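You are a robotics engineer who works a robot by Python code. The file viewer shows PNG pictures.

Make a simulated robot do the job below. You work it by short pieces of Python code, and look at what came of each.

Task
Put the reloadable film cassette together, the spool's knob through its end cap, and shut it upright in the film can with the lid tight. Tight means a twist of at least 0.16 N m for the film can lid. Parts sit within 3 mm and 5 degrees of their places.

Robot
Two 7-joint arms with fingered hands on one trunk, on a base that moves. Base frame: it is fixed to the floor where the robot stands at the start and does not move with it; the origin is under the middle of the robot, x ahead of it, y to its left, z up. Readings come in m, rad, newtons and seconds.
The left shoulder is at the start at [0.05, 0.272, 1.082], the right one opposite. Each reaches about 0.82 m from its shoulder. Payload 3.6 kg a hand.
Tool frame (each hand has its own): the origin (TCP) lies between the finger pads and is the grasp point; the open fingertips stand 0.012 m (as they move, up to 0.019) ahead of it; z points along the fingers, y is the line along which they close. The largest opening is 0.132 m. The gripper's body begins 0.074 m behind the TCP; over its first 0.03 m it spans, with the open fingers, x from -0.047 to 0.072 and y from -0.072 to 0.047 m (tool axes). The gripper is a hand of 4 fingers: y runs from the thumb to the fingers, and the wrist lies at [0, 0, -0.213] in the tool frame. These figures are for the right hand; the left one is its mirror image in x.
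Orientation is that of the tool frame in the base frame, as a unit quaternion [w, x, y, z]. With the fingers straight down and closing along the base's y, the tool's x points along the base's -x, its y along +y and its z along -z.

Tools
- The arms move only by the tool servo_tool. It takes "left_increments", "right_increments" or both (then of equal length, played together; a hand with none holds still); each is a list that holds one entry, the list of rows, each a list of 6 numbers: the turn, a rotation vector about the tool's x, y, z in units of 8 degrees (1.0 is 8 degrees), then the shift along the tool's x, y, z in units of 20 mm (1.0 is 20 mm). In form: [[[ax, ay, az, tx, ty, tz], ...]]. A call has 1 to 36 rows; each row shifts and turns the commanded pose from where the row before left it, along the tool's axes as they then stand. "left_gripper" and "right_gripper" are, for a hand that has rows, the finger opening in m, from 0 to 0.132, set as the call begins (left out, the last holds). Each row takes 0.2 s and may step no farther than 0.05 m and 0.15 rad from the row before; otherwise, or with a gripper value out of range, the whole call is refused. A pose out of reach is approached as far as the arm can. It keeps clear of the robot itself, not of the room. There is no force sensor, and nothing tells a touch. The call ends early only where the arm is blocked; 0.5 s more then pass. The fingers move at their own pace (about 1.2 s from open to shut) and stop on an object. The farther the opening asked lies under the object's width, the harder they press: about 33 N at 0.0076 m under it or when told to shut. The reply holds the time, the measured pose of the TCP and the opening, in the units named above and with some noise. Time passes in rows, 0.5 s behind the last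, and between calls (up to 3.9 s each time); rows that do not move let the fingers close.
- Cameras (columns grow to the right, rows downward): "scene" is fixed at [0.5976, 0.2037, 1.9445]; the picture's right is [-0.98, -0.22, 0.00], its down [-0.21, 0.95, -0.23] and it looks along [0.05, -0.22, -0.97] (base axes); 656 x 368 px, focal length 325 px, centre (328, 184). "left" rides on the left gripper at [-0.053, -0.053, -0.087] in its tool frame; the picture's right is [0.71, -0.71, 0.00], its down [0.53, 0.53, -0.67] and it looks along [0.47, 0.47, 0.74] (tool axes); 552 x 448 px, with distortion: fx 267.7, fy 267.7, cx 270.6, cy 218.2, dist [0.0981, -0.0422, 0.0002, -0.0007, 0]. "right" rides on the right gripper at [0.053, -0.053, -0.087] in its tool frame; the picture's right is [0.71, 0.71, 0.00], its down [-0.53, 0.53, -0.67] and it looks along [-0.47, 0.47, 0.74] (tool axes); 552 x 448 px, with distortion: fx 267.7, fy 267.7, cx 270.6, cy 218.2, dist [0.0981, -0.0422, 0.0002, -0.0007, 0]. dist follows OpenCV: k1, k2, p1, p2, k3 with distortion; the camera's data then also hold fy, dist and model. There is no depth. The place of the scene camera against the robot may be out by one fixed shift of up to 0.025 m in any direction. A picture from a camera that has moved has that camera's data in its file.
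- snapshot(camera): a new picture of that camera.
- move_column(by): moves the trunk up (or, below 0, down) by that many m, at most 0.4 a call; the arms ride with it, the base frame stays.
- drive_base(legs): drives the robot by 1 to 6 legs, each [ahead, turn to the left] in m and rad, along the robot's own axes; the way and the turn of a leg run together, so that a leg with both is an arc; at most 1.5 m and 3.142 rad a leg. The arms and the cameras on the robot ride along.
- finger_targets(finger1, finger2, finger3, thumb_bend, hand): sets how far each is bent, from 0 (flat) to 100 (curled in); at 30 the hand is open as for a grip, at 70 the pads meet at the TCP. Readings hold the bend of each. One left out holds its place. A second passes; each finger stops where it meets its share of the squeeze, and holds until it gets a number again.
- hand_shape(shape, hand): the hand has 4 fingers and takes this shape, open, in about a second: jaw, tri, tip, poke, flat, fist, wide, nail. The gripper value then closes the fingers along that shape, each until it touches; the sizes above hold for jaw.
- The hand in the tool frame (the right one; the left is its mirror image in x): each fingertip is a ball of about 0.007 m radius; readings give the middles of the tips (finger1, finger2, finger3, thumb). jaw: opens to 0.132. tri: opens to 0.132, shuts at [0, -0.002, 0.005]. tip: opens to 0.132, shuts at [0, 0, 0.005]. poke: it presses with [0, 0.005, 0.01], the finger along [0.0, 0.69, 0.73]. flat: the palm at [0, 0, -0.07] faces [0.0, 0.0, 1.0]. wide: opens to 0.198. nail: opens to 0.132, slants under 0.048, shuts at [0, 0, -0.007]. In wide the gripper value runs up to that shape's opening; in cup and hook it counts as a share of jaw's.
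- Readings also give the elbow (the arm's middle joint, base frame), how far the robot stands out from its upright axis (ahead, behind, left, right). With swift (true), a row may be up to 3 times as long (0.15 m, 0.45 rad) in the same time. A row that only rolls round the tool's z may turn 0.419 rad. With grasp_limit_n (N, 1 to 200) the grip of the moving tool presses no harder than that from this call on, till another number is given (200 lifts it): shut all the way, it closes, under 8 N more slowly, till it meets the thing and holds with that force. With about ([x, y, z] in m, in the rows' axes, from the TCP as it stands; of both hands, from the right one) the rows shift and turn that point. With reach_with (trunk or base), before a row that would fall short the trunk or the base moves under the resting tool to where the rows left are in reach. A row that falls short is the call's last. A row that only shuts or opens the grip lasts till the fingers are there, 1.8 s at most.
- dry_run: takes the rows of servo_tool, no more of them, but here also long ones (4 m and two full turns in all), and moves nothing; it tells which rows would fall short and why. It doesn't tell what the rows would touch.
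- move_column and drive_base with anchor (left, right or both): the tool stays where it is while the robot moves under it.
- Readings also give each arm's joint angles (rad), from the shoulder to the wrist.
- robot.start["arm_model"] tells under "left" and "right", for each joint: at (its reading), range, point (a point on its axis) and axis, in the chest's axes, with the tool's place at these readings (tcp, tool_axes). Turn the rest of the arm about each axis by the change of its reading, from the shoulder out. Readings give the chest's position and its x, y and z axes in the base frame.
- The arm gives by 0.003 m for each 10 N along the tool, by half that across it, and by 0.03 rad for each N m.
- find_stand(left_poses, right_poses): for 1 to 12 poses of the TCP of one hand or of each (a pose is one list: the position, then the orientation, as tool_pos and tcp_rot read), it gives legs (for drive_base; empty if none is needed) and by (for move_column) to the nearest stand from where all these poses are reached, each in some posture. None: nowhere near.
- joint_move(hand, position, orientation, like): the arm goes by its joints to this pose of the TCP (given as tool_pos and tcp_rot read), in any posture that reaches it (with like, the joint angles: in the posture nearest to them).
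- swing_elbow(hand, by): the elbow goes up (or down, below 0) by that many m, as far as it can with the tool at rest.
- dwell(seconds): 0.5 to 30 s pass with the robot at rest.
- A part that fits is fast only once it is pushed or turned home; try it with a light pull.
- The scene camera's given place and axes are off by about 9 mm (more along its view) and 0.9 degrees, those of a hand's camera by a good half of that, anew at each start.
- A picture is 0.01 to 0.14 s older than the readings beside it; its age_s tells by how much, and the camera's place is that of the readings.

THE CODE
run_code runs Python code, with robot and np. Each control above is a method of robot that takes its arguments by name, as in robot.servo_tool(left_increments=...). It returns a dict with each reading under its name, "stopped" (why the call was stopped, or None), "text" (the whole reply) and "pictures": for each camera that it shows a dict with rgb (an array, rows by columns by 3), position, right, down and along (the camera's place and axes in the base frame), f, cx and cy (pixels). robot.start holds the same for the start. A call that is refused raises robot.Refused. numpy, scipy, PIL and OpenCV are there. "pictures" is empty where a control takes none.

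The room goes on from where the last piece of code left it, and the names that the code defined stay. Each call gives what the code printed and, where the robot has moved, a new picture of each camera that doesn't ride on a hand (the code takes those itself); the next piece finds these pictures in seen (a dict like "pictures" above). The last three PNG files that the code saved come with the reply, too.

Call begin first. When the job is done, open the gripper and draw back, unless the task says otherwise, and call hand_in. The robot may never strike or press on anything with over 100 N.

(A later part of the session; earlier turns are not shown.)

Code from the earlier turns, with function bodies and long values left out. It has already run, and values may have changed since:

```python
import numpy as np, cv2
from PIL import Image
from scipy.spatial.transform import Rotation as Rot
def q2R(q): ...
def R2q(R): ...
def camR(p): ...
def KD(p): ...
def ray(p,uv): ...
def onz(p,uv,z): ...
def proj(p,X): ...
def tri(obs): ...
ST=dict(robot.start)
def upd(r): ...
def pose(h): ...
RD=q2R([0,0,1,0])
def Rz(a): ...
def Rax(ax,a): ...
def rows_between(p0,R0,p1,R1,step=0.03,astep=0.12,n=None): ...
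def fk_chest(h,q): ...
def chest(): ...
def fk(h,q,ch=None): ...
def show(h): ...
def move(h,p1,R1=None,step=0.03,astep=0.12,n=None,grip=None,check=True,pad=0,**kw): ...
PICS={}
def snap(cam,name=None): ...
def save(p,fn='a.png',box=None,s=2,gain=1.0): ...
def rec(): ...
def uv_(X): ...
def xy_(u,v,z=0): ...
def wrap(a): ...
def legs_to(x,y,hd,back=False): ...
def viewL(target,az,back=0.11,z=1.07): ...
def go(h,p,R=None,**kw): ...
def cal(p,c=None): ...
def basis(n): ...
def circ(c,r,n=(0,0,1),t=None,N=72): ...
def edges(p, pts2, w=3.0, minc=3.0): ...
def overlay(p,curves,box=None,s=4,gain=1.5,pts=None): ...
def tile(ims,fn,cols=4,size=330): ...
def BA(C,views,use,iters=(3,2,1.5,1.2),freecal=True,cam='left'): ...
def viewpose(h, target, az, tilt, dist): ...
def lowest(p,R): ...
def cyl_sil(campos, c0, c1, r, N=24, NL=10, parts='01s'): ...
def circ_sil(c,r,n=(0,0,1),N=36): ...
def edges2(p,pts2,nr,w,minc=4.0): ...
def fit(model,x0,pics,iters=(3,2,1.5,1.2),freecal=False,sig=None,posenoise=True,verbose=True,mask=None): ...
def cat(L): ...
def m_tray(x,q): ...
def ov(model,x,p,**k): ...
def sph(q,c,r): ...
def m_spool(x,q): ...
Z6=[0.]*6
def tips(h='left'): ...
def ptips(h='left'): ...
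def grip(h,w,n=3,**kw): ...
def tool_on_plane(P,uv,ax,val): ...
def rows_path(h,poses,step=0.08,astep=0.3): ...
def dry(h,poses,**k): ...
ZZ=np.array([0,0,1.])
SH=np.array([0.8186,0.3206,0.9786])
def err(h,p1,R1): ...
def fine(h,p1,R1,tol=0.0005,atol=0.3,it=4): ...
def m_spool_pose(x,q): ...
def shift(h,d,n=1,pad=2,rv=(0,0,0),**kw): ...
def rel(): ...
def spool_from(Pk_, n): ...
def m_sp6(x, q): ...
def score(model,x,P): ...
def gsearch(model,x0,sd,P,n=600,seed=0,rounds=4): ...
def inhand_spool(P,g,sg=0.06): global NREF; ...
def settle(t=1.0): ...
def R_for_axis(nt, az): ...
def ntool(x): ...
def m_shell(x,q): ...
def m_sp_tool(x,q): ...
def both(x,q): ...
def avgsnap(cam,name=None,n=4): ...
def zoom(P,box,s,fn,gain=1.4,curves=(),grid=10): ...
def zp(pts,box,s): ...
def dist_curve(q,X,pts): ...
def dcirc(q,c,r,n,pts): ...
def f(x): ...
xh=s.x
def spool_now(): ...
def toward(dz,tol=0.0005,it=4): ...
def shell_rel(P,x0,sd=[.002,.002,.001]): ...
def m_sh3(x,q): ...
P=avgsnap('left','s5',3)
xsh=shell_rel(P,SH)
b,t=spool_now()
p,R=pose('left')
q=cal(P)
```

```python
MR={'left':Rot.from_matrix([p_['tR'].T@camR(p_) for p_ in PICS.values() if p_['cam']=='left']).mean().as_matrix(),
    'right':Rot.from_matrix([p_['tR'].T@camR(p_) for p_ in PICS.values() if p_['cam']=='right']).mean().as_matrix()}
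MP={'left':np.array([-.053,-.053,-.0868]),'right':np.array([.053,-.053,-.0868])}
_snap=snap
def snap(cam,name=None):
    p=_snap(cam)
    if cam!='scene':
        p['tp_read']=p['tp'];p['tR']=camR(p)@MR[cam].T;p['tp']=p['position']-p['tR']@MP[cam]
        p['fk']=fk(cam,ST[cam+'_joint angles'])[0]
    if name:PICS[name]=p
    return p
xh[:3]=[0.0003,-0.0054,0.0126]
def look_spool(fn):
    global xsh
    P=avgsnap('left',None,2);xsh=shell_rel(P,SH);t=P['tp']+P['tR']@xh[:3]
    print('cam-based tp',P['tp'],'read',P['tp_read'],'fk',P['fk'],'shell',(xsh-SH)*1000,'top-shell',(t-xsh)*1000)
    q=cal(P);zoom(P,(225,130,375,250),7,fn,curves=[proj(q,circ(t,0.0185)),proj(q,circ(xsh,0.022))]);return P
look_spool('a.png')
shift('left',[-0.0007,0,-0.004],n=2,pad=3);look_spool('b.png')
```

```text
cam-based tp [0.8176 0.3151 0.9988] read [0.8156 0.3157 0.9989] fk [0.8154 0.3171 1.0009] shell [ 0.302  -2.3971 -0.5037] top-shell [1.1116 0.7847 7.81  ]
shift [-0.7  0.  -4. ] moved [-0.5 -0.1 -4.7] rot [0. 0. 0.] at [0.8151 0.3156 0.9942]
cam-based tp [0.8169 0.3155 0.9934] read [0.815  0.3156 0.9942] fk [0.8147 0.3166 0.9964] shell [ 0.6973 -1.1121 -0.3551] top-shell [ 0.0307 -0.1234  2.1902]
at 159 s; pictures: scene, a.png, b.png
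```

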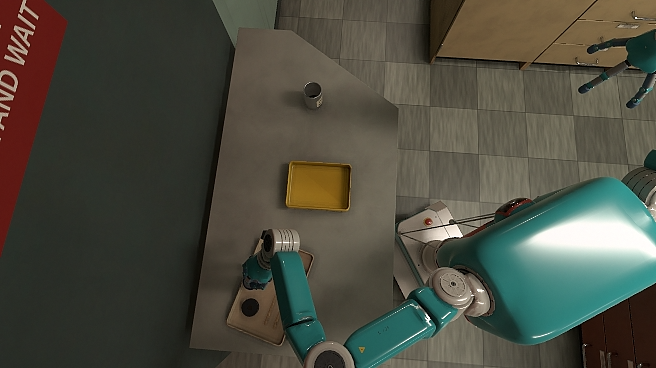

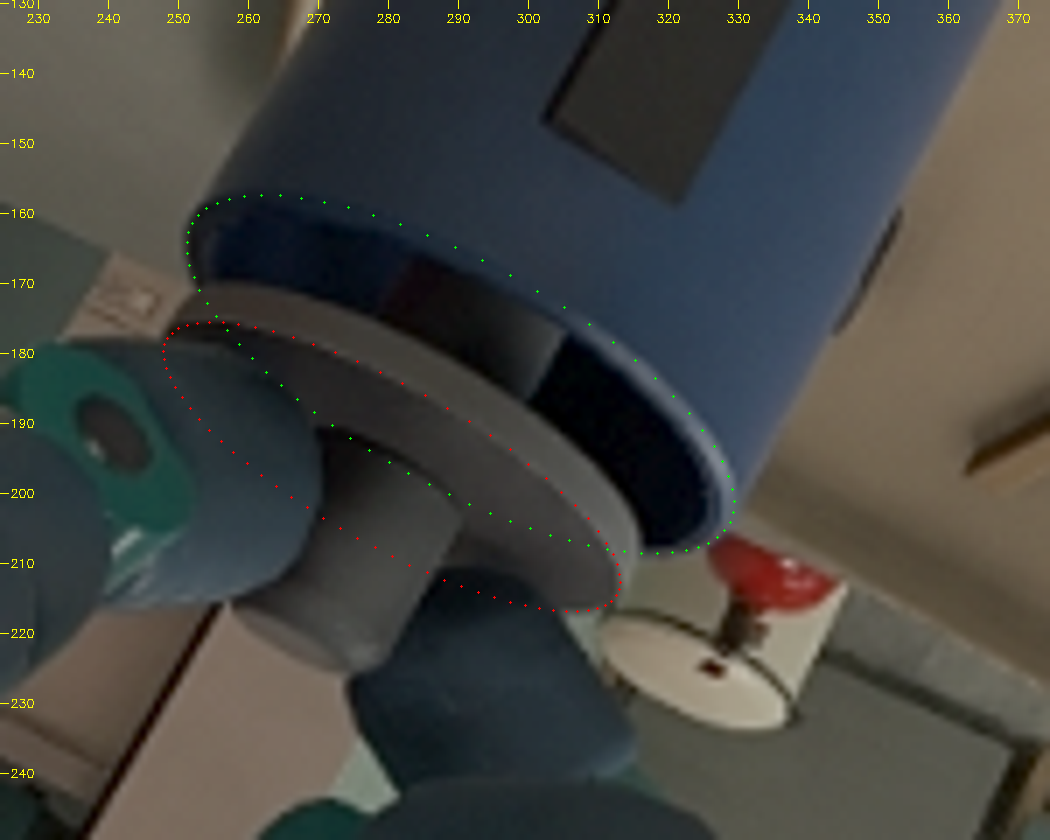

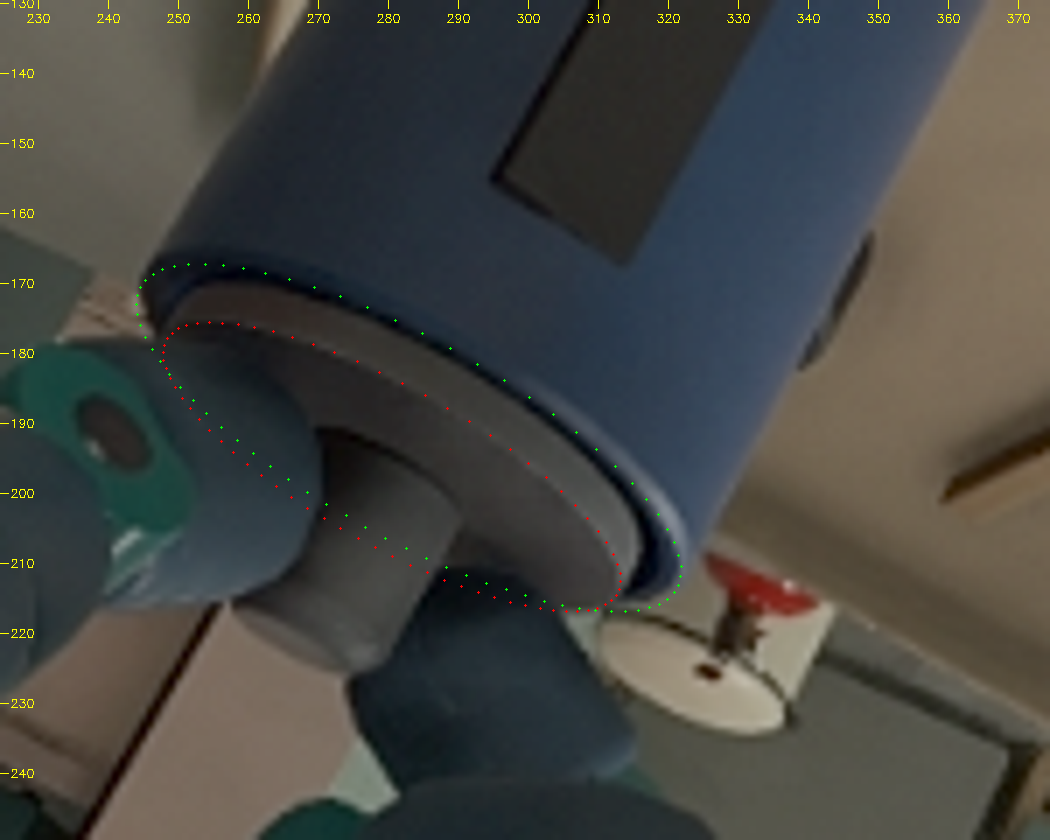

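```python
shift('left',[0,0,-0.0035],n=2,pad=3);look_spool('a.png');ptips()
```

```text
shift [ 0.   0.  -3.5] moved [ 2.3 -0.3 -2.1] rot [0. 0. 0.] at [0.8173 0.3153 0.9921]
cam-based tp [0.8166 0.3162 0.9912] read [0.8172 0.3153 0.9922] fk [0.8153 0.3155 0.9933] shell [-0.3816  1.7495 -2.7824] top-shell [ 0.811  -2.2373  2.4867]
fingers [67.0, 100.0, 67.0, 30.0] w 0.0621 [[-10.5, -0.5, 5.1], [-0.3, -17.0, -39.3], [10.8, 0.4, 6.0], [0.4, -75.6, 5.0]]
at 161 s; pictures: scene, a.png
```

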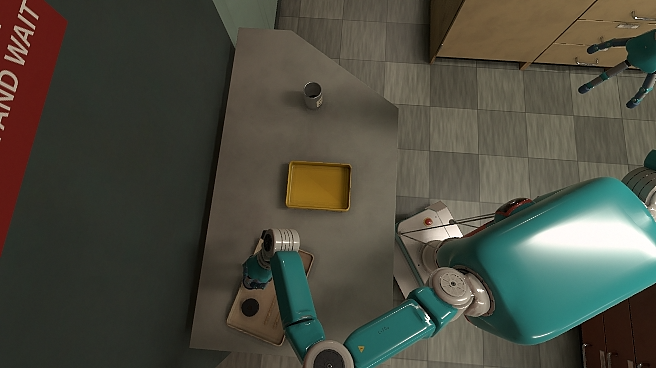

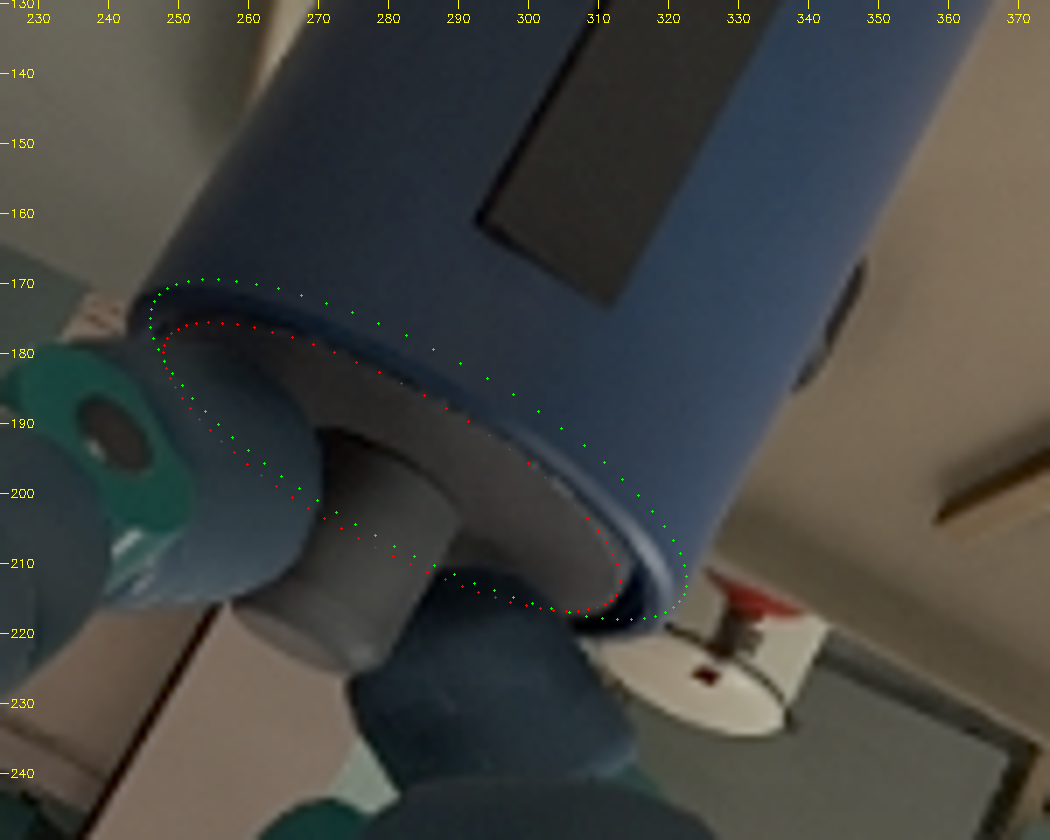

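```python
shift('left',[-0.0003,0,-0.0015],n=1,pad=3);settle(0.5)
P=snap('left');a=overlay(P,[],box=[225,130,375,250],s=5)
upd(robot.finger_targets(finger1=61,finger3=61,hand='left'));settle();ptips()
P=snap('left');b=overlay(P,[],box=[225,130,375,250],s=5)
tile([a,b],'a.png',cols=2,size=750)
p,R=pose('left')
shift('left',-0.012*R[:,2]+ZZ*0.012,n=3);shift('left',-0.03*R[:,2]+ZZ*0.04,n=4);settle()
save(snap('left'),'b.png',gain=1.3)
```

```text
shift [-0.3  0.  -1.5] moved [-1.4  0.1 -3.1] rot [0. 0. 0.] at [0.8158 0.3154 0.9891]
fingers [61.0, 100.0, 61.0, 30.0] w 0.0641 [[-21.4, 0.0, 4.4], [-0.3, -17.0, -39.3], [21.6, -0.2, 5.1], [0.4, -75.6, 5.0]]
shift [-4.7 -6.6 20.8] moved [-4.3 -6.2 22.5] rot [0. 0. 0.] at [0.8115 0.3091 1.0117]
shift [-11.7 -16.6  62.1] moved [-12.9 -16.7  60. ] rot [0. 0. 0.] at [0.7986 0.2924 1.0717]
at 168 s; pictures: scene, a.png, b.png
```

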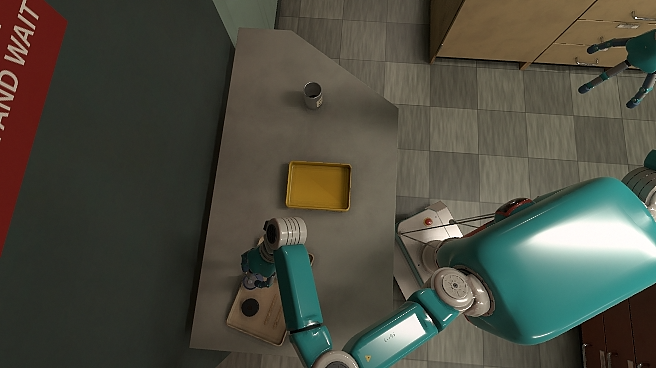

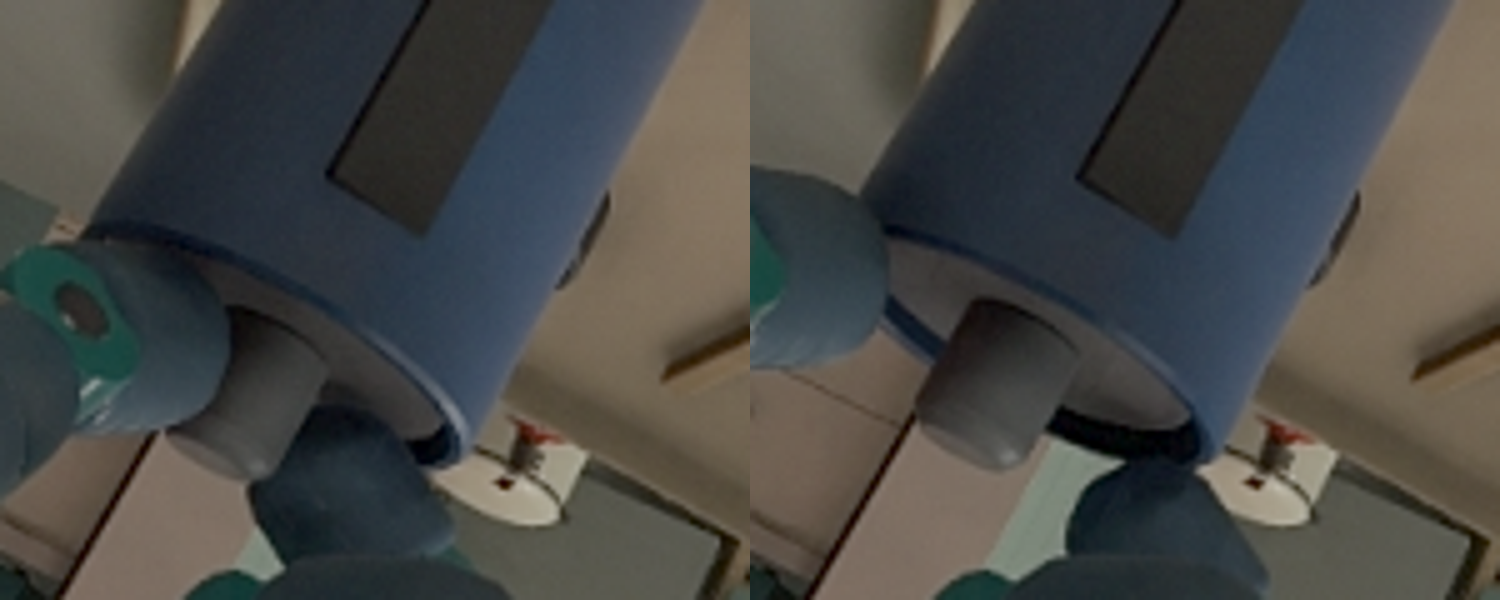

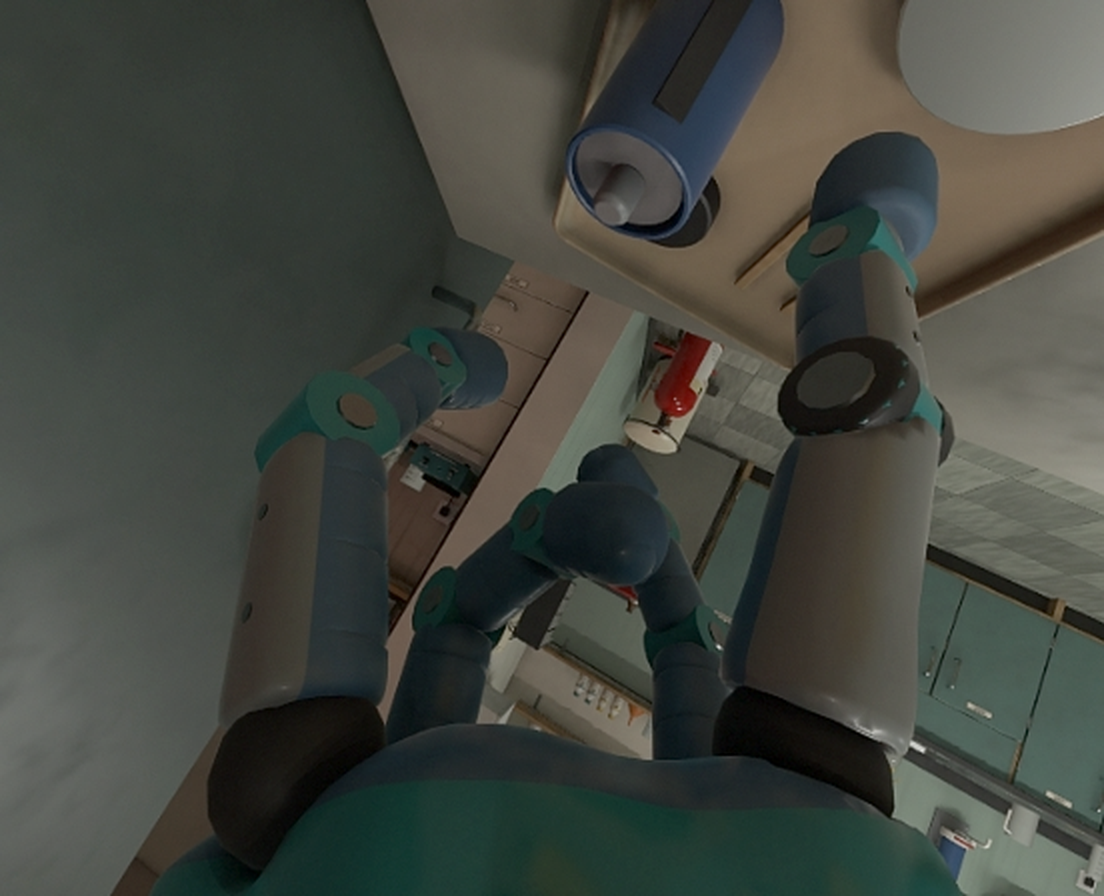

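```python
def RL(az): return Rz(az-135)@RD
upd(robot.servo_tool(left_increments=[[Z6]],grasp_limit_n=200))
upd(robot.finger_targets(finger1=40,finger3=40,hand='left'))
upd(robot.finger_targets(finger2=30,hand='left'));settle()
upd(robot.hand_shape(shape='jaw',hand='left'));ptips()
go('left',[SH[0],SH[1],1.06],RL(90))
ims=[]
go('left',[SH[0],SH[1],1.012],RL(90),step=0.015);settle(0.5);ims.append(avgsnap('left','c90',2));show('left')
for az in(180,270):
    p,R=pose('left')
    upd(robot.servo_tool(left_increments=[[[0,0,-90/8/6,0,0,0]]*6+[Z6]]));settle(0.5);ims.append(avgsnap('left','c%d'%az,2));show('left')
for p_ in ims: print(p_['tp'],p_['tp_read'],p_['fk'])
tile([overlay(p_,[proj(cal(p_),circ(SH,0.022))],box=[210,110,330,230],s=5) for p_ in ims],'a.png',cols=3,size=530)
save(ims[-1],'b.png',gain=1.3)
```

```text
jaw [30.0, 30.0, 30.0, 30.0] w 0.1312 [[-71.9, 0.3, 4.3], [0.1, 73.0, 5.0], [72.8, 0.2, 5.0], [0.1, -73.3, 5.0]]
left at [0.8198 0.3216 1.0602] err mm [1.2 1.  0.2] deg [ 0.26  0.02 -0.28] w 0.1317
left at [0.8169 0.3195 1.0143] err mm [-1.7 -1.1  2.3] deg [-0.34 -0.23  0.33] w 0.1317
left p [0.8171 0.3196 1.0144] z [ 0.004 -0.006 -1.   ] y [ 0.703   0.7112 -0.0014] w 0.1317 q [ 1.29   2.079 -1.553  1.428 -1.178  1.408 -1.857]
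left p [0.8172 0.3204 1.0139] z [ 0.0018  0.0008 -1.    ] y [-0.7075  0.7068 -0.0008] w 0.1317 q [ 1.276  2.072 -1.543  1.421 -1.178  1.41  -0.29 ]
left p [0.817  0.3206 1.0133] z [ 0.0029 -0.0034 -1.    ] y [-0.7048 -0.7094  0.0003] w 0.1317 q [ 1.255  2.073 -1.532  1.422 -1.168  1.4    1.278]
[0.8162 0.3197 1.0135] [0.8171 0.3196 1.0144] [0.8165 0.321  1.0164]
[0.8171 0.32   1.0131] [0.8172 0.3204 1.0139] [0.8173 0.3209 1.0158]
[0.8169 0.3188 1.0133] [0.817  0.3206 1.0133] [0.8171 0.321  1.0148]
at 184 s; pictures: scene, a.png, b.png
```

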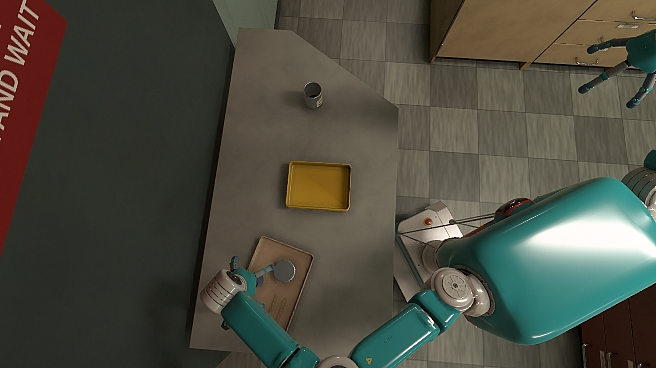

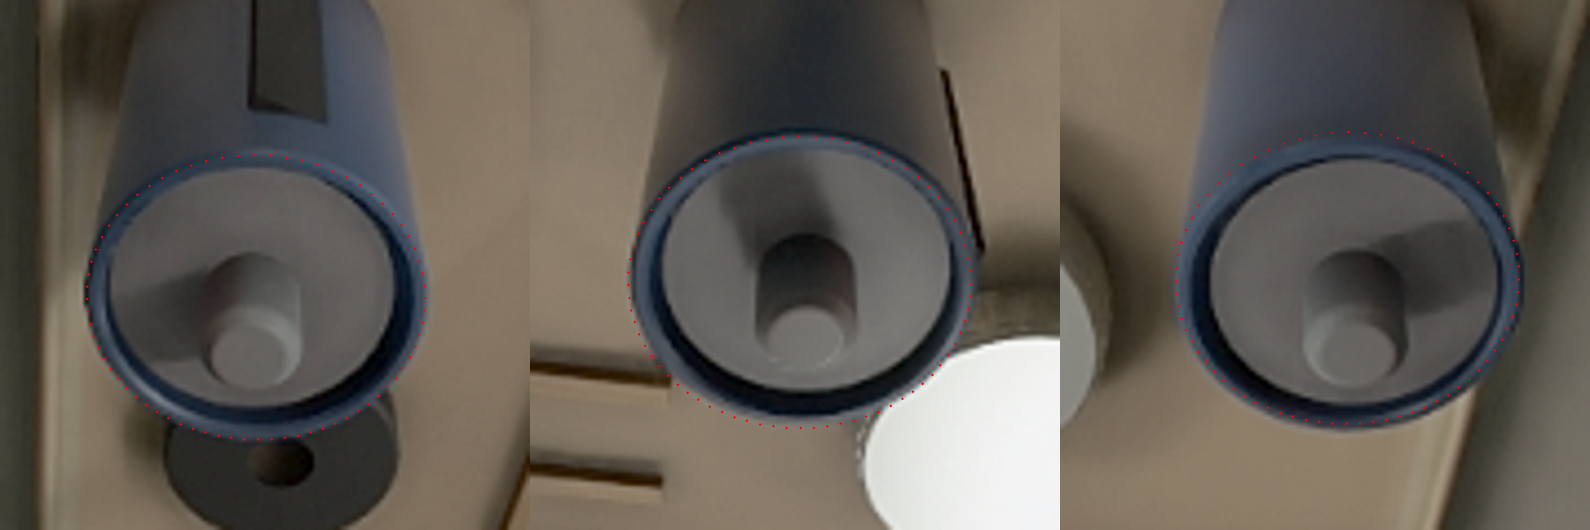

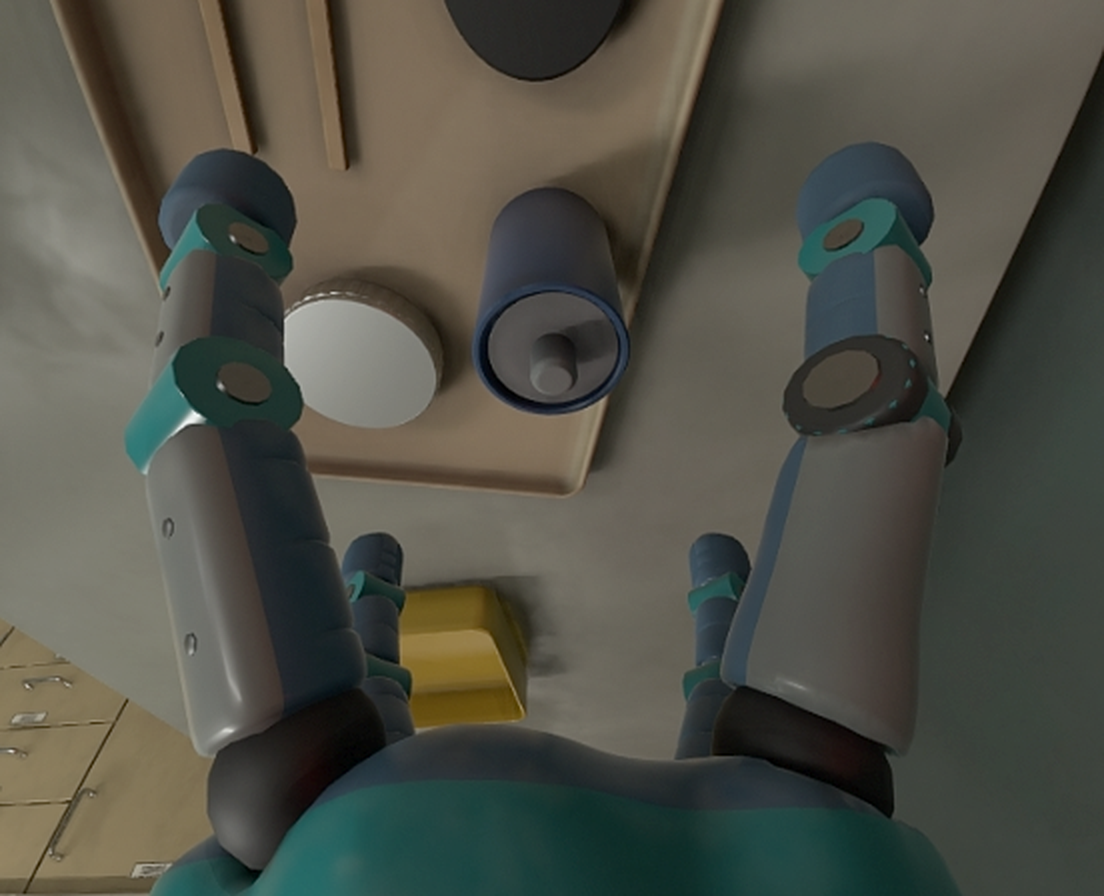

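```python
CAP=np.array([0.8147,0.3998,0.9185])
def m_cap(x,q,r=0.0250):
    c=q['position']
    return cat([cyl_sil(c,x[:3]-[0,0,0.0107],x[:3]-[0,0,0.0004],r,NL=2,N=30),circ_sil(x[:3],0.0069,N=30)])
def locate(model,x0,P,sd=(.002,.002,.0012)):
    x,s=gsearch(model,x0,sd,P,n=250,rounds=3);return fit(model,x,P if isinstance(P,list) else [P],iters=(1.2,1),posenoise=False,sig=sd,verbose=False)
go('left',[CAP[0],CAP[1],1.015],RL(270),grip=0.07,step=0.015)
go('left',[CAP[0],CAP[1],0.945],RL(270),step=0.012);settle(0.5);ptips();show('left')
P=avgsnap('left','cp1',2);xc=locate(m_cap,CAP,P);print(xc,(xc-P['tp'])*1000,P['tp'],P['tp_read'],P['fk'])
Image.fromarray(ov(m_cap,xc,P,box=[0,0,552,448],s=2)).save('a.png')
```

```text
left at [0.8143 0.3999 1.0136] err mm [-0.4  0.1 -1.4] deg [ 0.19  0.17 -0.03] w 0.0592
left at [0.814  0.3985 0.9466] err mm [-0.7 -1.3  1.6] deg [-0.36  0.03 -0.03] w 0.0692
jaw [49.0, 49.0, 49.0, 49.0] w 0.0692 [[-40.4, -0.4, 5.2], [-0.2, 41.6, 4.6], [41.4, 0.0, 5.1], [-1.5, -42.0, 5.3]]
left p [0.8139 0.3985 0.9469] z [-0.0004 -0.0063 -1.    ] y [-0.7075 -0.7067  0.0048] w 0.0692 q [ 1.134  2.096 -1.756  1.347 -1.005  1.154  1.025]
[0.8149 0.4012 0.92  ] [  1.2412   3.675  -26.7568] [0.8137 0.3975 0.9467] [0.814  0.3986 0.947 ] [0.8134 0.3989 0.948 ]
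at 189 s; pictures: scene, a.png
```

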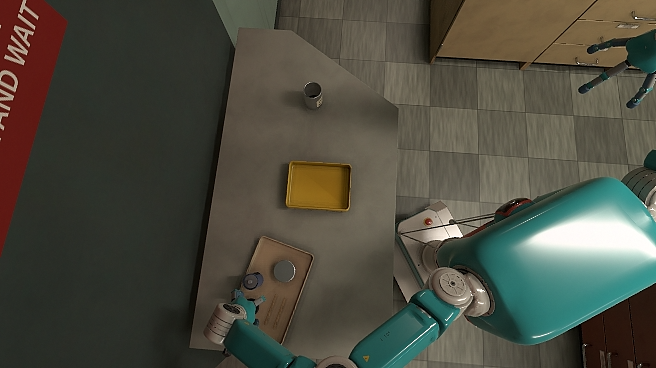

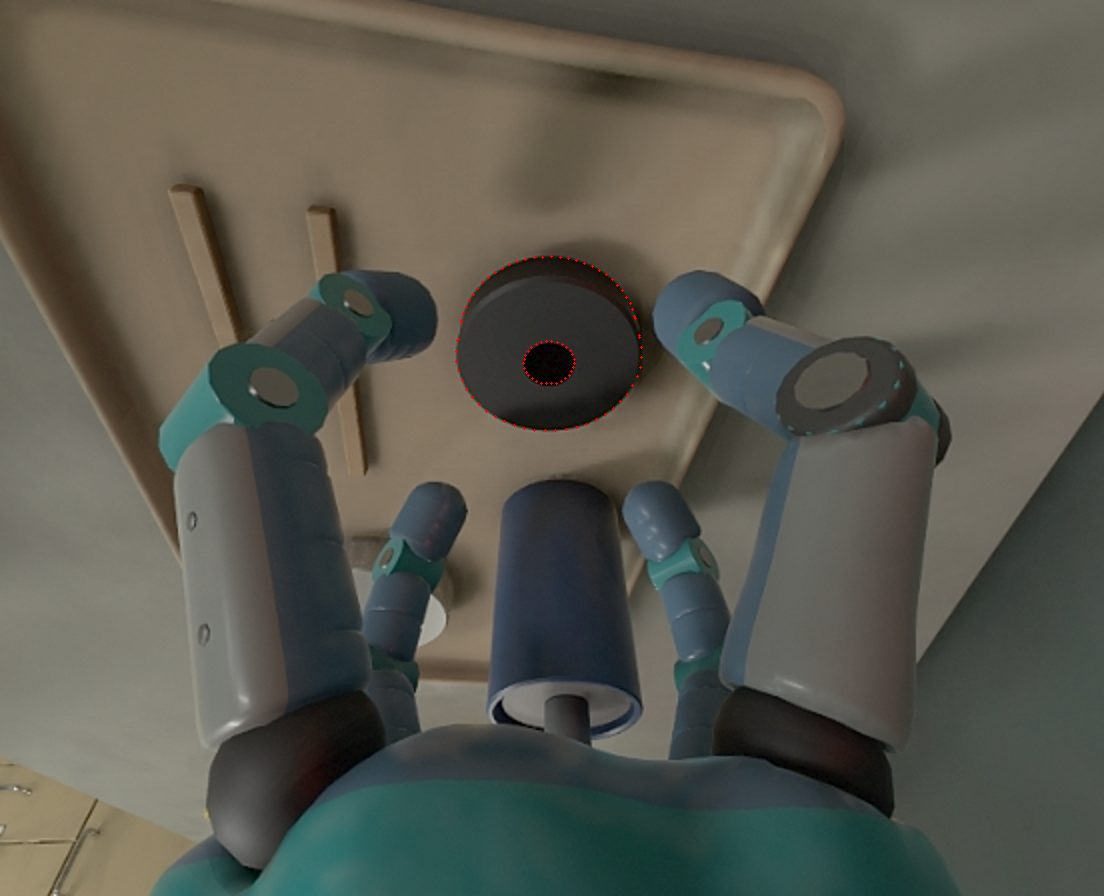

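```python
def fkp(h='left'): return fk(h,ST[h+'_joint angles'])[0]
shift('left',[0.0011,0.0024,-0.021],n=5,pad=4);settle(0.5)
def look_cap(x0):
    P=snap('left');xc=locate(m_cap,x0,P);print('cap rel',np.round((xc-P['tp'])*1000,1),'tp',P['tp'],'fk',P['fk']);return P,xc
P,xc=look_cap(xc);ims=[overlay(P,[],box=[170,110,380,300],s=3)]
for i in range(3):
    shift('left',[0,0,-0.0015],pad=4);settle(0.5);P,xc=look_cap(xc);ptips();ims.append(overlay(P,[],box=[170,110,380,300],s=3))
tile(ims,'a.png',cols=2,size=630)
```

```text
shift [  1.1   2.4 -21. ] moved [  1.    3.8 -21.9] rot [0. 0. 0.] at [0.815  0.4024 0.9251]
cap rel [-0.2  0.5 -6. ] tp [0.8154 0.4017 0.9266] fk [0.8147 0.4032 0.9275]
shift [ 0.   0.  -1.5] moved [ 0.6 -1.3 -0.1] rot [0. 0. 0.] at [0.8156 0.4011 0.9251]
cap rel [-0.6  0.8 -4.4] tp [0.8149 0.4008 0.9242] fk [0.8155 0.4025 0.9261]
jaw [49.0, 49.0, 49.0, 49.0] w 0.0692 [[-40.4, -0.4, 5.2], [-0.2, 41.6, 4.6], [41.4, 0.0, 5.1], [-1.5, -42.0, 5.3]]
shift [ 0.   0.  -1.5] moved [ 0.   0.2 -2.5] rot [0. 0. 0.] at [0.8156 0.4013 0.9226]
cap rel [-0.8  1.2 -2.9] tp [0.8161 0.4005 0.9229] fk [0.8157 0.4027 0.9247]
jaw [49.0, 49.0, 49.0, 49.0] w 0.0692 [[-40.4, -0.4, 5.2], [-0.2, 41.6, 4.6], [41.4, 0.0, 5.1], [-1.5, -42.0, 5.3]]
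shift [ 0.   0.  -1.5] moved [ 0.1  0.3 -0.2] rot [0. 0. 0.] at [0.8157 0.4016 0.9224]
cap rel [-1.   0.5 -2.3] tp [0.8159 0.4017 0.9225] fk [0.8158 0.4023 0.9238]
jaw [49.0, 49.0, 49.0, 49.0] w 0.0692 [[-40.4, -0.4, 5.2], [-0.2, 41.6, 4.6], [41.4, 0.0, 5.1], [-1.5, -42.0, 5.3]]
at 196 s; pictures: scene, a.png
```

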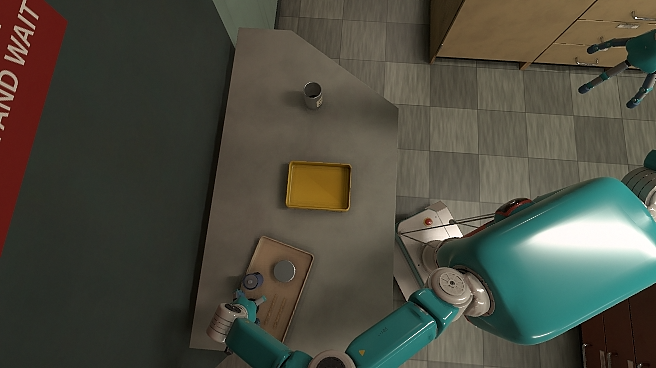

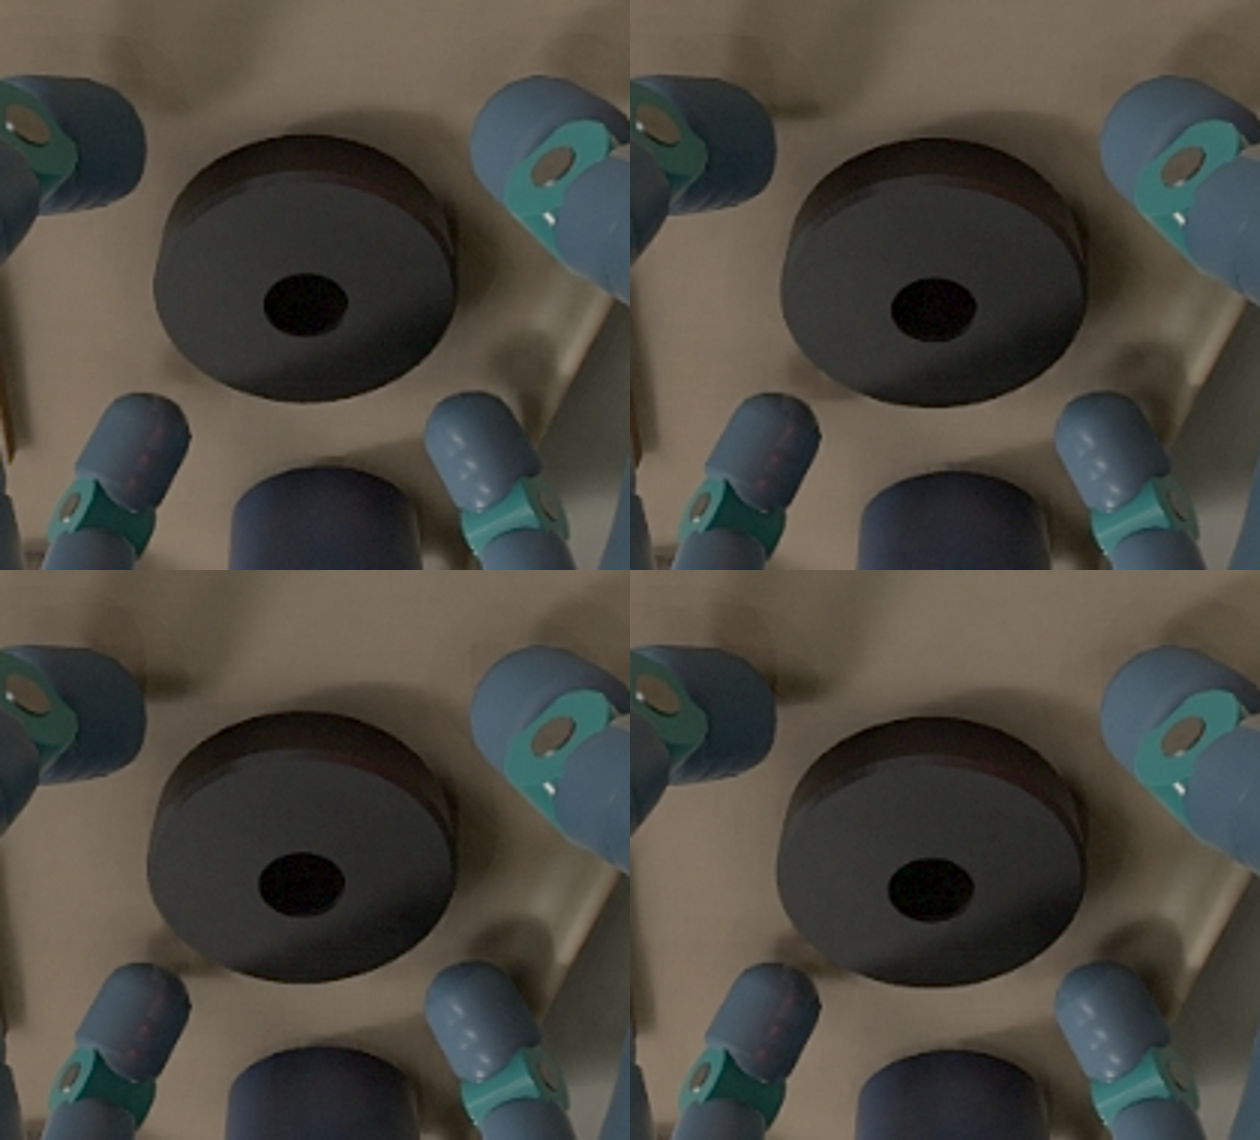

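```python
ims=[]
for i in range(3):
    shift('left',[-0.0008 if i==0 else 0,0,-0.0012],pad=4);settle(0.5);P,xc=look_cap(xc);ptips();ims.append(overlay(P,[],box=[170,110,380,300],s=3))
    print(proj(cal(P),xc))
tile(ims,'a.png',cols=2,size=630)
```

```text
shift [-0.8  0.  -1.2] moved [-0.2 -1.1 -2.7] rot [0. 0. 0.] at [0.8156 0.4004 0.9197]
cap rel [-1.3  1.  -0.6] tp [0.8155 0.4012 0.9207] fk [0.8165 0.4022 0.9226]
jaw [49.0, 49.0, 49.0, 49.0] w 0.0692 [[-40.4, -0.4, 5.2], [-0.2, 41.6, 4.6], [41.4, 0.0, 5.1], [-1.5, -42.0, 5.3]]
[[269.335  217.4463]]
shift [ 0.   0.  -1.2] moved [ 0.1  0.1 -0.8] rot [ 0.15  0.06 -0.  ] at [0.8157 0.4004 0.9189]
cap rel [-0.7  1.7  1. ] tp [0.8161 0.4008 0.9194] fk [0.8157 0.4007 0.9207]
jaw [49.0, 49.0, 49.0, 49.0] w 0.0696 [[-41.7, -0.3, 5.0], [-0.2, 41.6, 4.6], [41.4, 0.0, 5.1], [-1.5, -42.0, 5.3]]
[[270.5413 218.6532]]
shift [ 0.   0.  -1.2] moved [ 0.2  0.  -0.1] rot [-0.    0.    0.11] at [0.8159 0.4003 0.9188]
cap rel [-0.8  1.4  0.6] tp [0.8161 0.401  0.9196] fk [0.8155 0.4011 0.9206]
jaw [49.0, 49.0, 49.0, 49.0] w 0.0696 [[-41.3, -0.3, 5.3], [-0.2, 41.6, 4.6], [41.4, 0.0, 5.1], [-1.5, -42.0, 5.3]]
[[270.3023 218.5949]]
at 201 s; pictures: scene, a.png
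```

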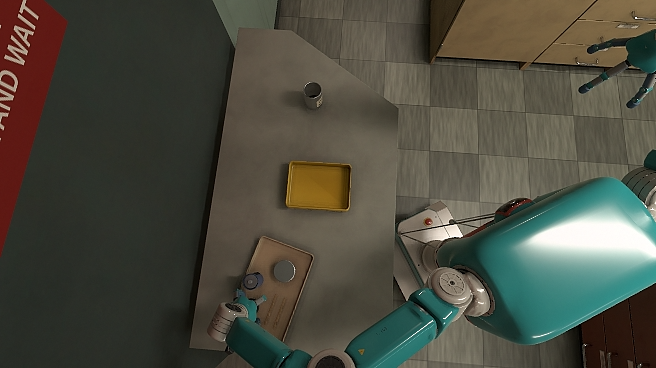

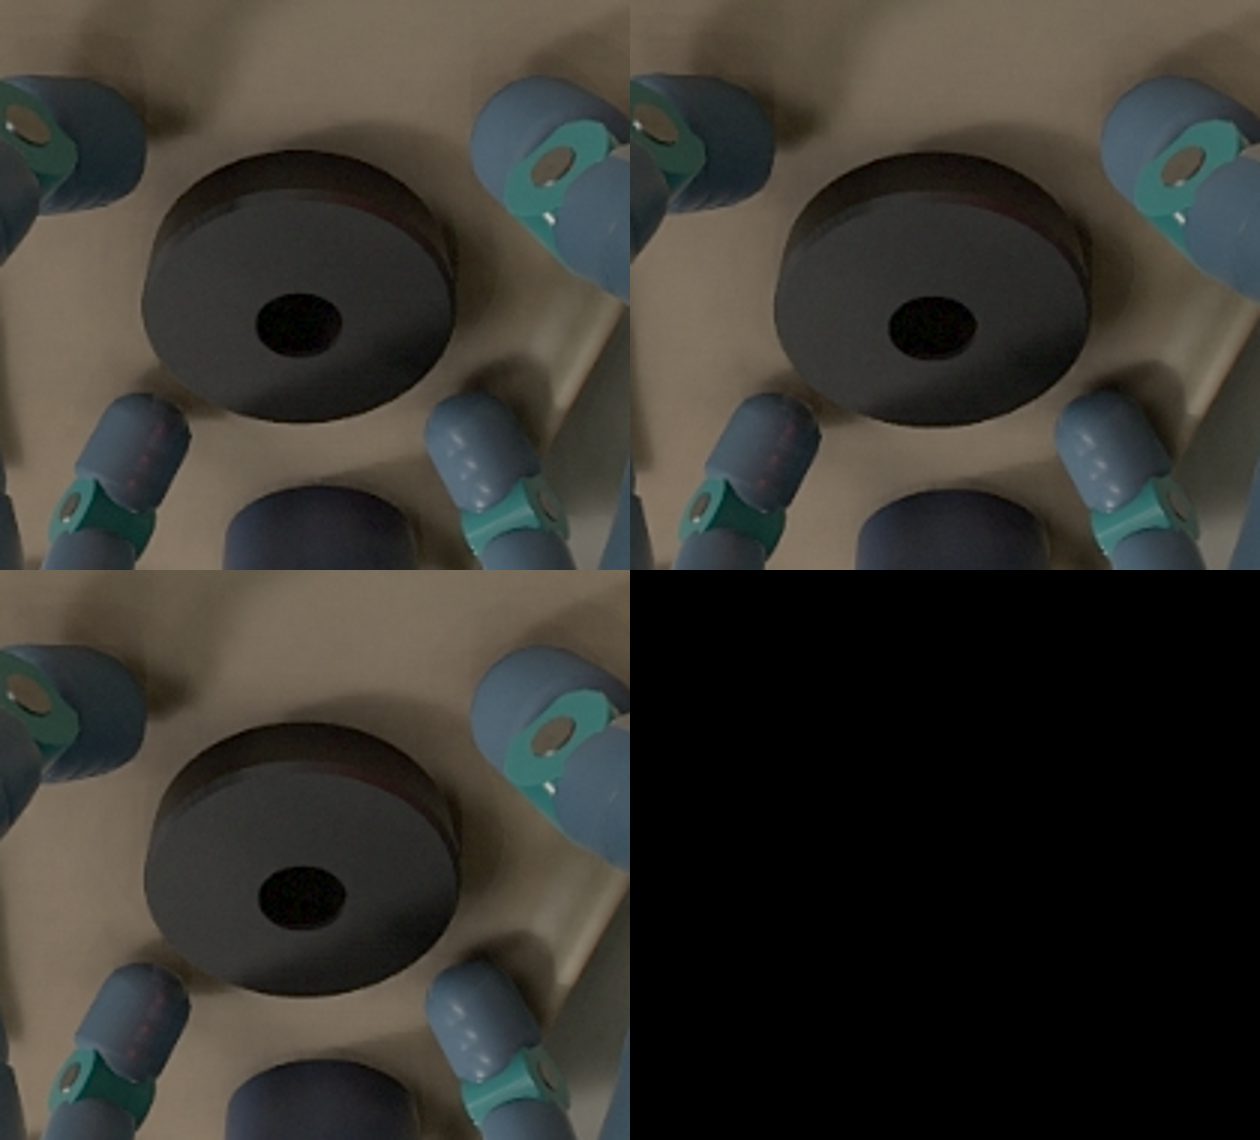

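```python
shift('left',[-0.0005,0,0.0016],pad=3)
grip('left',0.035,n=8,grasp_limit_n=20);settle(0.5);ptips()
P,xc=look_cap(xc);ims=[overlay(P,[],box=[170,110,380,300],s=3)]
shift('left',[0,0,0.02],n=4,pad=3);settle(0.5);ptips()
P,xc=look_cap(xc+[0,0,0.02]);ims.append(ov(m_cap,xc,P,box=[170,110,380,300],s=3))
tile(ims,'a.png',cols=2,size=630)
```

```text
shift [-0.5  0.   1.6] moved [-0.1  0.5 -0.1] rot [-0.15 -0.06 -0.11] at [0.8157 0.401  0.9189]
jaw [57.0, 57.0, 57.0, 57.0] w 0.0446 [[-28.7, -0.1, 4.8], [0.8, 29.6, 4.4], [28.9, 0.0, 4.9], [-0.2, -27.4, 5.0]]
jaw [57.0, 57.0, 57.0, 57.0] w 0.0446 [[-28.7, -0.1, 4.8], [0.8, 29.6, 4.4], [28.9, 0.0, 4.9], [-0.2, -27.4, 5.0]]
cap rel [-0.3  1.3  1.6] tp [0.8156 0.4012 0.9194] fk [0.8156 0.4012 0.9207]
shift [ 0.  0. 20.] moved [-1.8  0.5 20.9] rot [0. 0. 0.] at [0.8143 0.4013 0.9394]
jaw [57.0, 57.0, 57.0, 57.0] w 0.0446 [[-28.7, -0.1, 4.8], [0.8, 29.6, 4.4], [28.9, 0.0, 4.9], [-0.2, -27.4, 5.0]]
cap rel [-0.2  0.7  0.8] tp [0.8139 0.4012 0.9396] fk [0.8136 0.4012 0.9408]
at 207 s; pictures: scene, a.png
```

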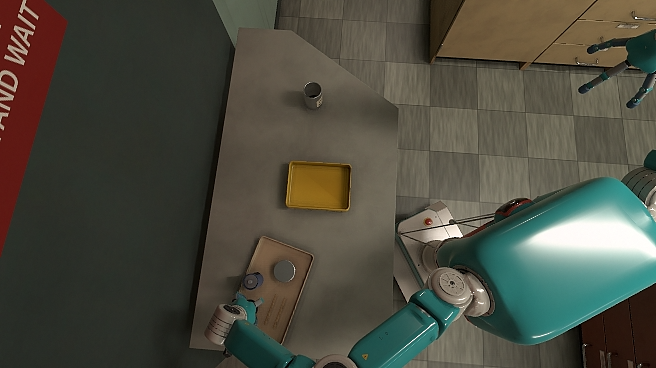

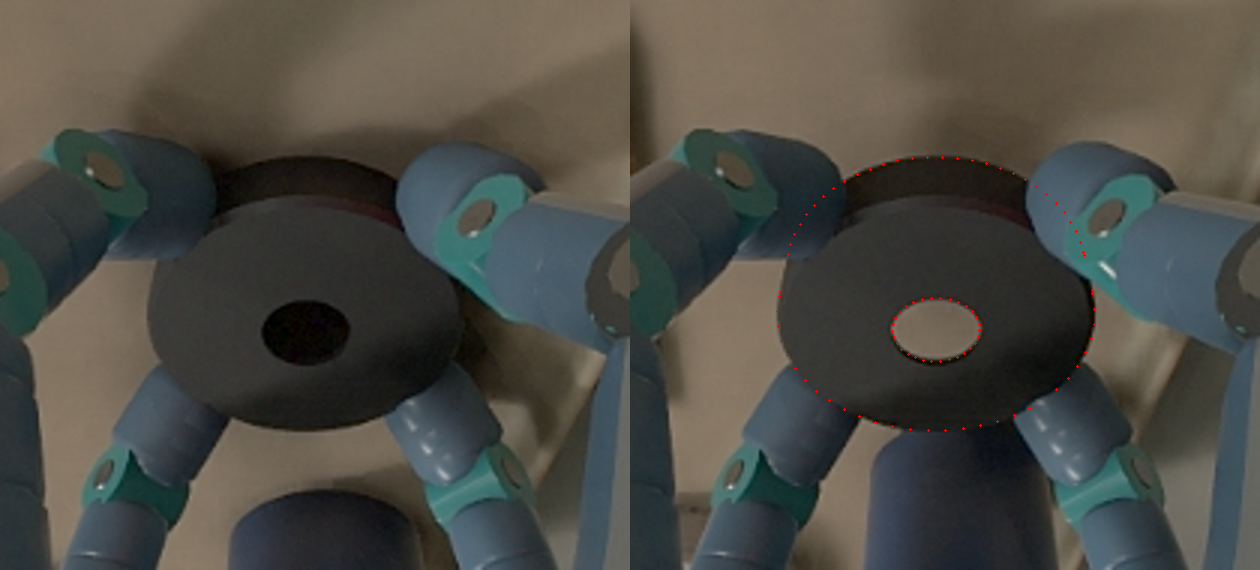

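```python
shift('left',[0,0,0.075],n=5,pad=1)
p=fkp();shift('left',[0.8181-p[0],0.3212-p[1],0],n=6,pad=3);settle(0.5);show('left');ptips()
P=avgsnap('left','cs1',3);print(P['tp'],P['tp_read'],P['fk'])
zoom(P,(200,80,345,265),6,'a.png',curves=[proj(cal(P),m_sh3(SH,cal(P))[0])])
```

```text
shift [ 0.  0. 75.] moved [ 1.2 -0.6 76.1] rot [-0.    0.    0.11] at [0.8155 0.4008 1.0154]
shift [  3.7 -80.9   0. ] moved [  2.4 -83.1  -1.6] rot [ 0.   -0.   -0.11] at [0.8179 0.3177 1.0138]
left p [0.818  0.3177 1.0139] z [-0.0015 -0.0037 -1.    ] y [-0.7075 -0.7068  0.0037] w 0.0451 q [ 1.204  2.068 -1.485  1.414 -1.157  1.401  1.272]
jaw [57.0, 57.0, 57.0, 57.0] w 0.0451 [[-28.7, -0.1, 4.8], [0.8, 29.6, 4.4], [28.9, 0.0, 4.9], [-0.2, -27.4, 5.0]]
[0.8172 0.3183 1.0149] [0.818  0.3177 1.0138] [0.8182 0.3198 1.0159]
at 213 s; pictures: scene, a.png
```

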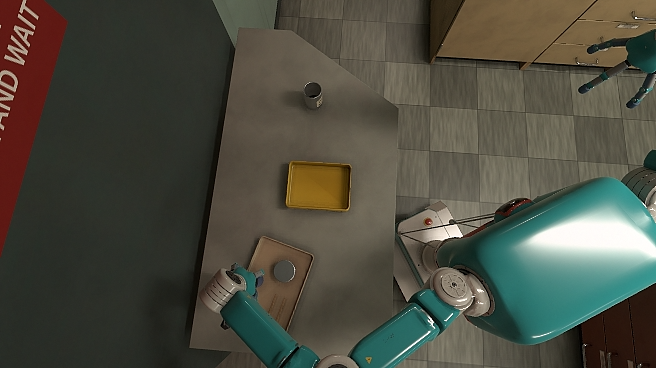

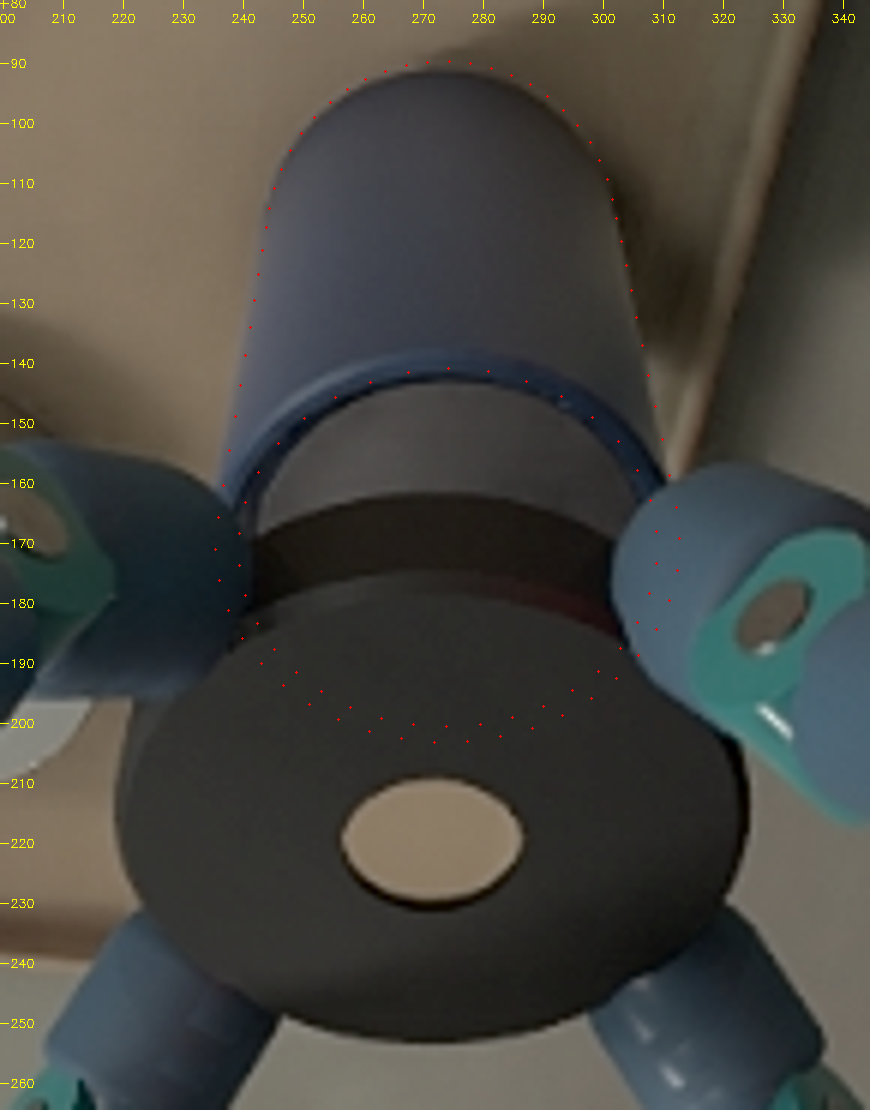

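```python
def m_shlow(x,q,r=0.0220):
    c=q['position']
    t=np.arctan2(*(c-x)[[1,0]])+np.linspace(-0.9,0.9,16)
    e=np.c_[np.cos(t),np.sin(t),0*t]
    L=[cyl_sil(c,x-[0,0,0.071],x-[0,0,0.018],r,parts='s',NL=20),cyl_sil(c,x-[0,0,0.0705],x,r,parts='0',N=24)]
    return cat(L)
def m_capf(x,q,r=0.0252):
    c=q['position'];X,T=cyl_sil(c,x[:3]-[0,0,0.0107],x[:3]-[0,0,0.0006],r,parts='01',N=40)
    pp=proj(q,X);keep=np.r_[np.arange(40)[12:28],40+np.r_[0:7,16:24,33:40]]
    return cat([(X[keep],T[keep]),circ_sil(x[:3]-[0,0,0.0004],0.0068,N=24)])
def cap_vs_shell(P,show_=None):
    xs_=fit(m_shlow,SH,[P],iters=(3,2,1.2,1),posenoise=False,sig=[.003,.003,.0004],verbose=False)
    xc_=fit(m_capf,P['tp']+P['tR']@[0.0001,0.0006,0.0008],[P],iters=(2,1.2,1),posenoise=False,sig=[.003,.003,.0003],verbose=False)
    print('tp',P['tp'],'fk',P['fk'],'shell',xs_,'cap(tool)',np.round(P['tR'].T@(xc_-P['tp'])*1000,2),'shell-cap',np.round((xs_-xc_)*1000,2))
    q=cal(P);return xs_,xc_,overlay(P,[proj(q,m_shlow(xs_,q)[0]),proj(q,m_capf(xc_,q)[0])],box=[200,80,345,265],s=4)
ims=[cap_vs_shell(P)[2]]
def roll(h,deg,n=None,pad=1,dz=0,**kw):
    n=n or int(np.ceil(abs(deg)/15))
    return upd(robot.servo_tool(**{h+'_increments':[[[0,0,deg/8/n,0,0,dz/0.02/n]]*n+[Z6]*pad]},**kw))
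roll('left',90);settle(0.5);P=avgsnap('left','cs2',3);show('left');ims.append(cap_vs_shell(P)[2])
tile(ims,'a.png',cols=2,size=580)
```

```text
tp [0.8172 0.3183 1.0149] fk [0.8182 0.3198 1.0159] shell [0.8183 0.3202 0.9787] cap(tool) [0.57 0.88 0.64] shell-cap [  1.3    2.95 -35.55]
left p [0.8187 0.3198 1.0142] z [ 0.0004 -0.0063 -1.    ] y [-0.7061  0.708  -0.0048] w 0.0451 q [ 1.292  2.072 -1.557  1.417 -1.176  1.41  -0.297]
tp [0.8179 0.3188 1.0136] fk [0.8177 0.3209 1.0161] shell [0.8196 0.3198 0.9787] cap(tool) [0.12 0.18 0.68] shell-cap [  1.96   1.02 -34.25]
at 217 s; pictures: scene, a.png
```

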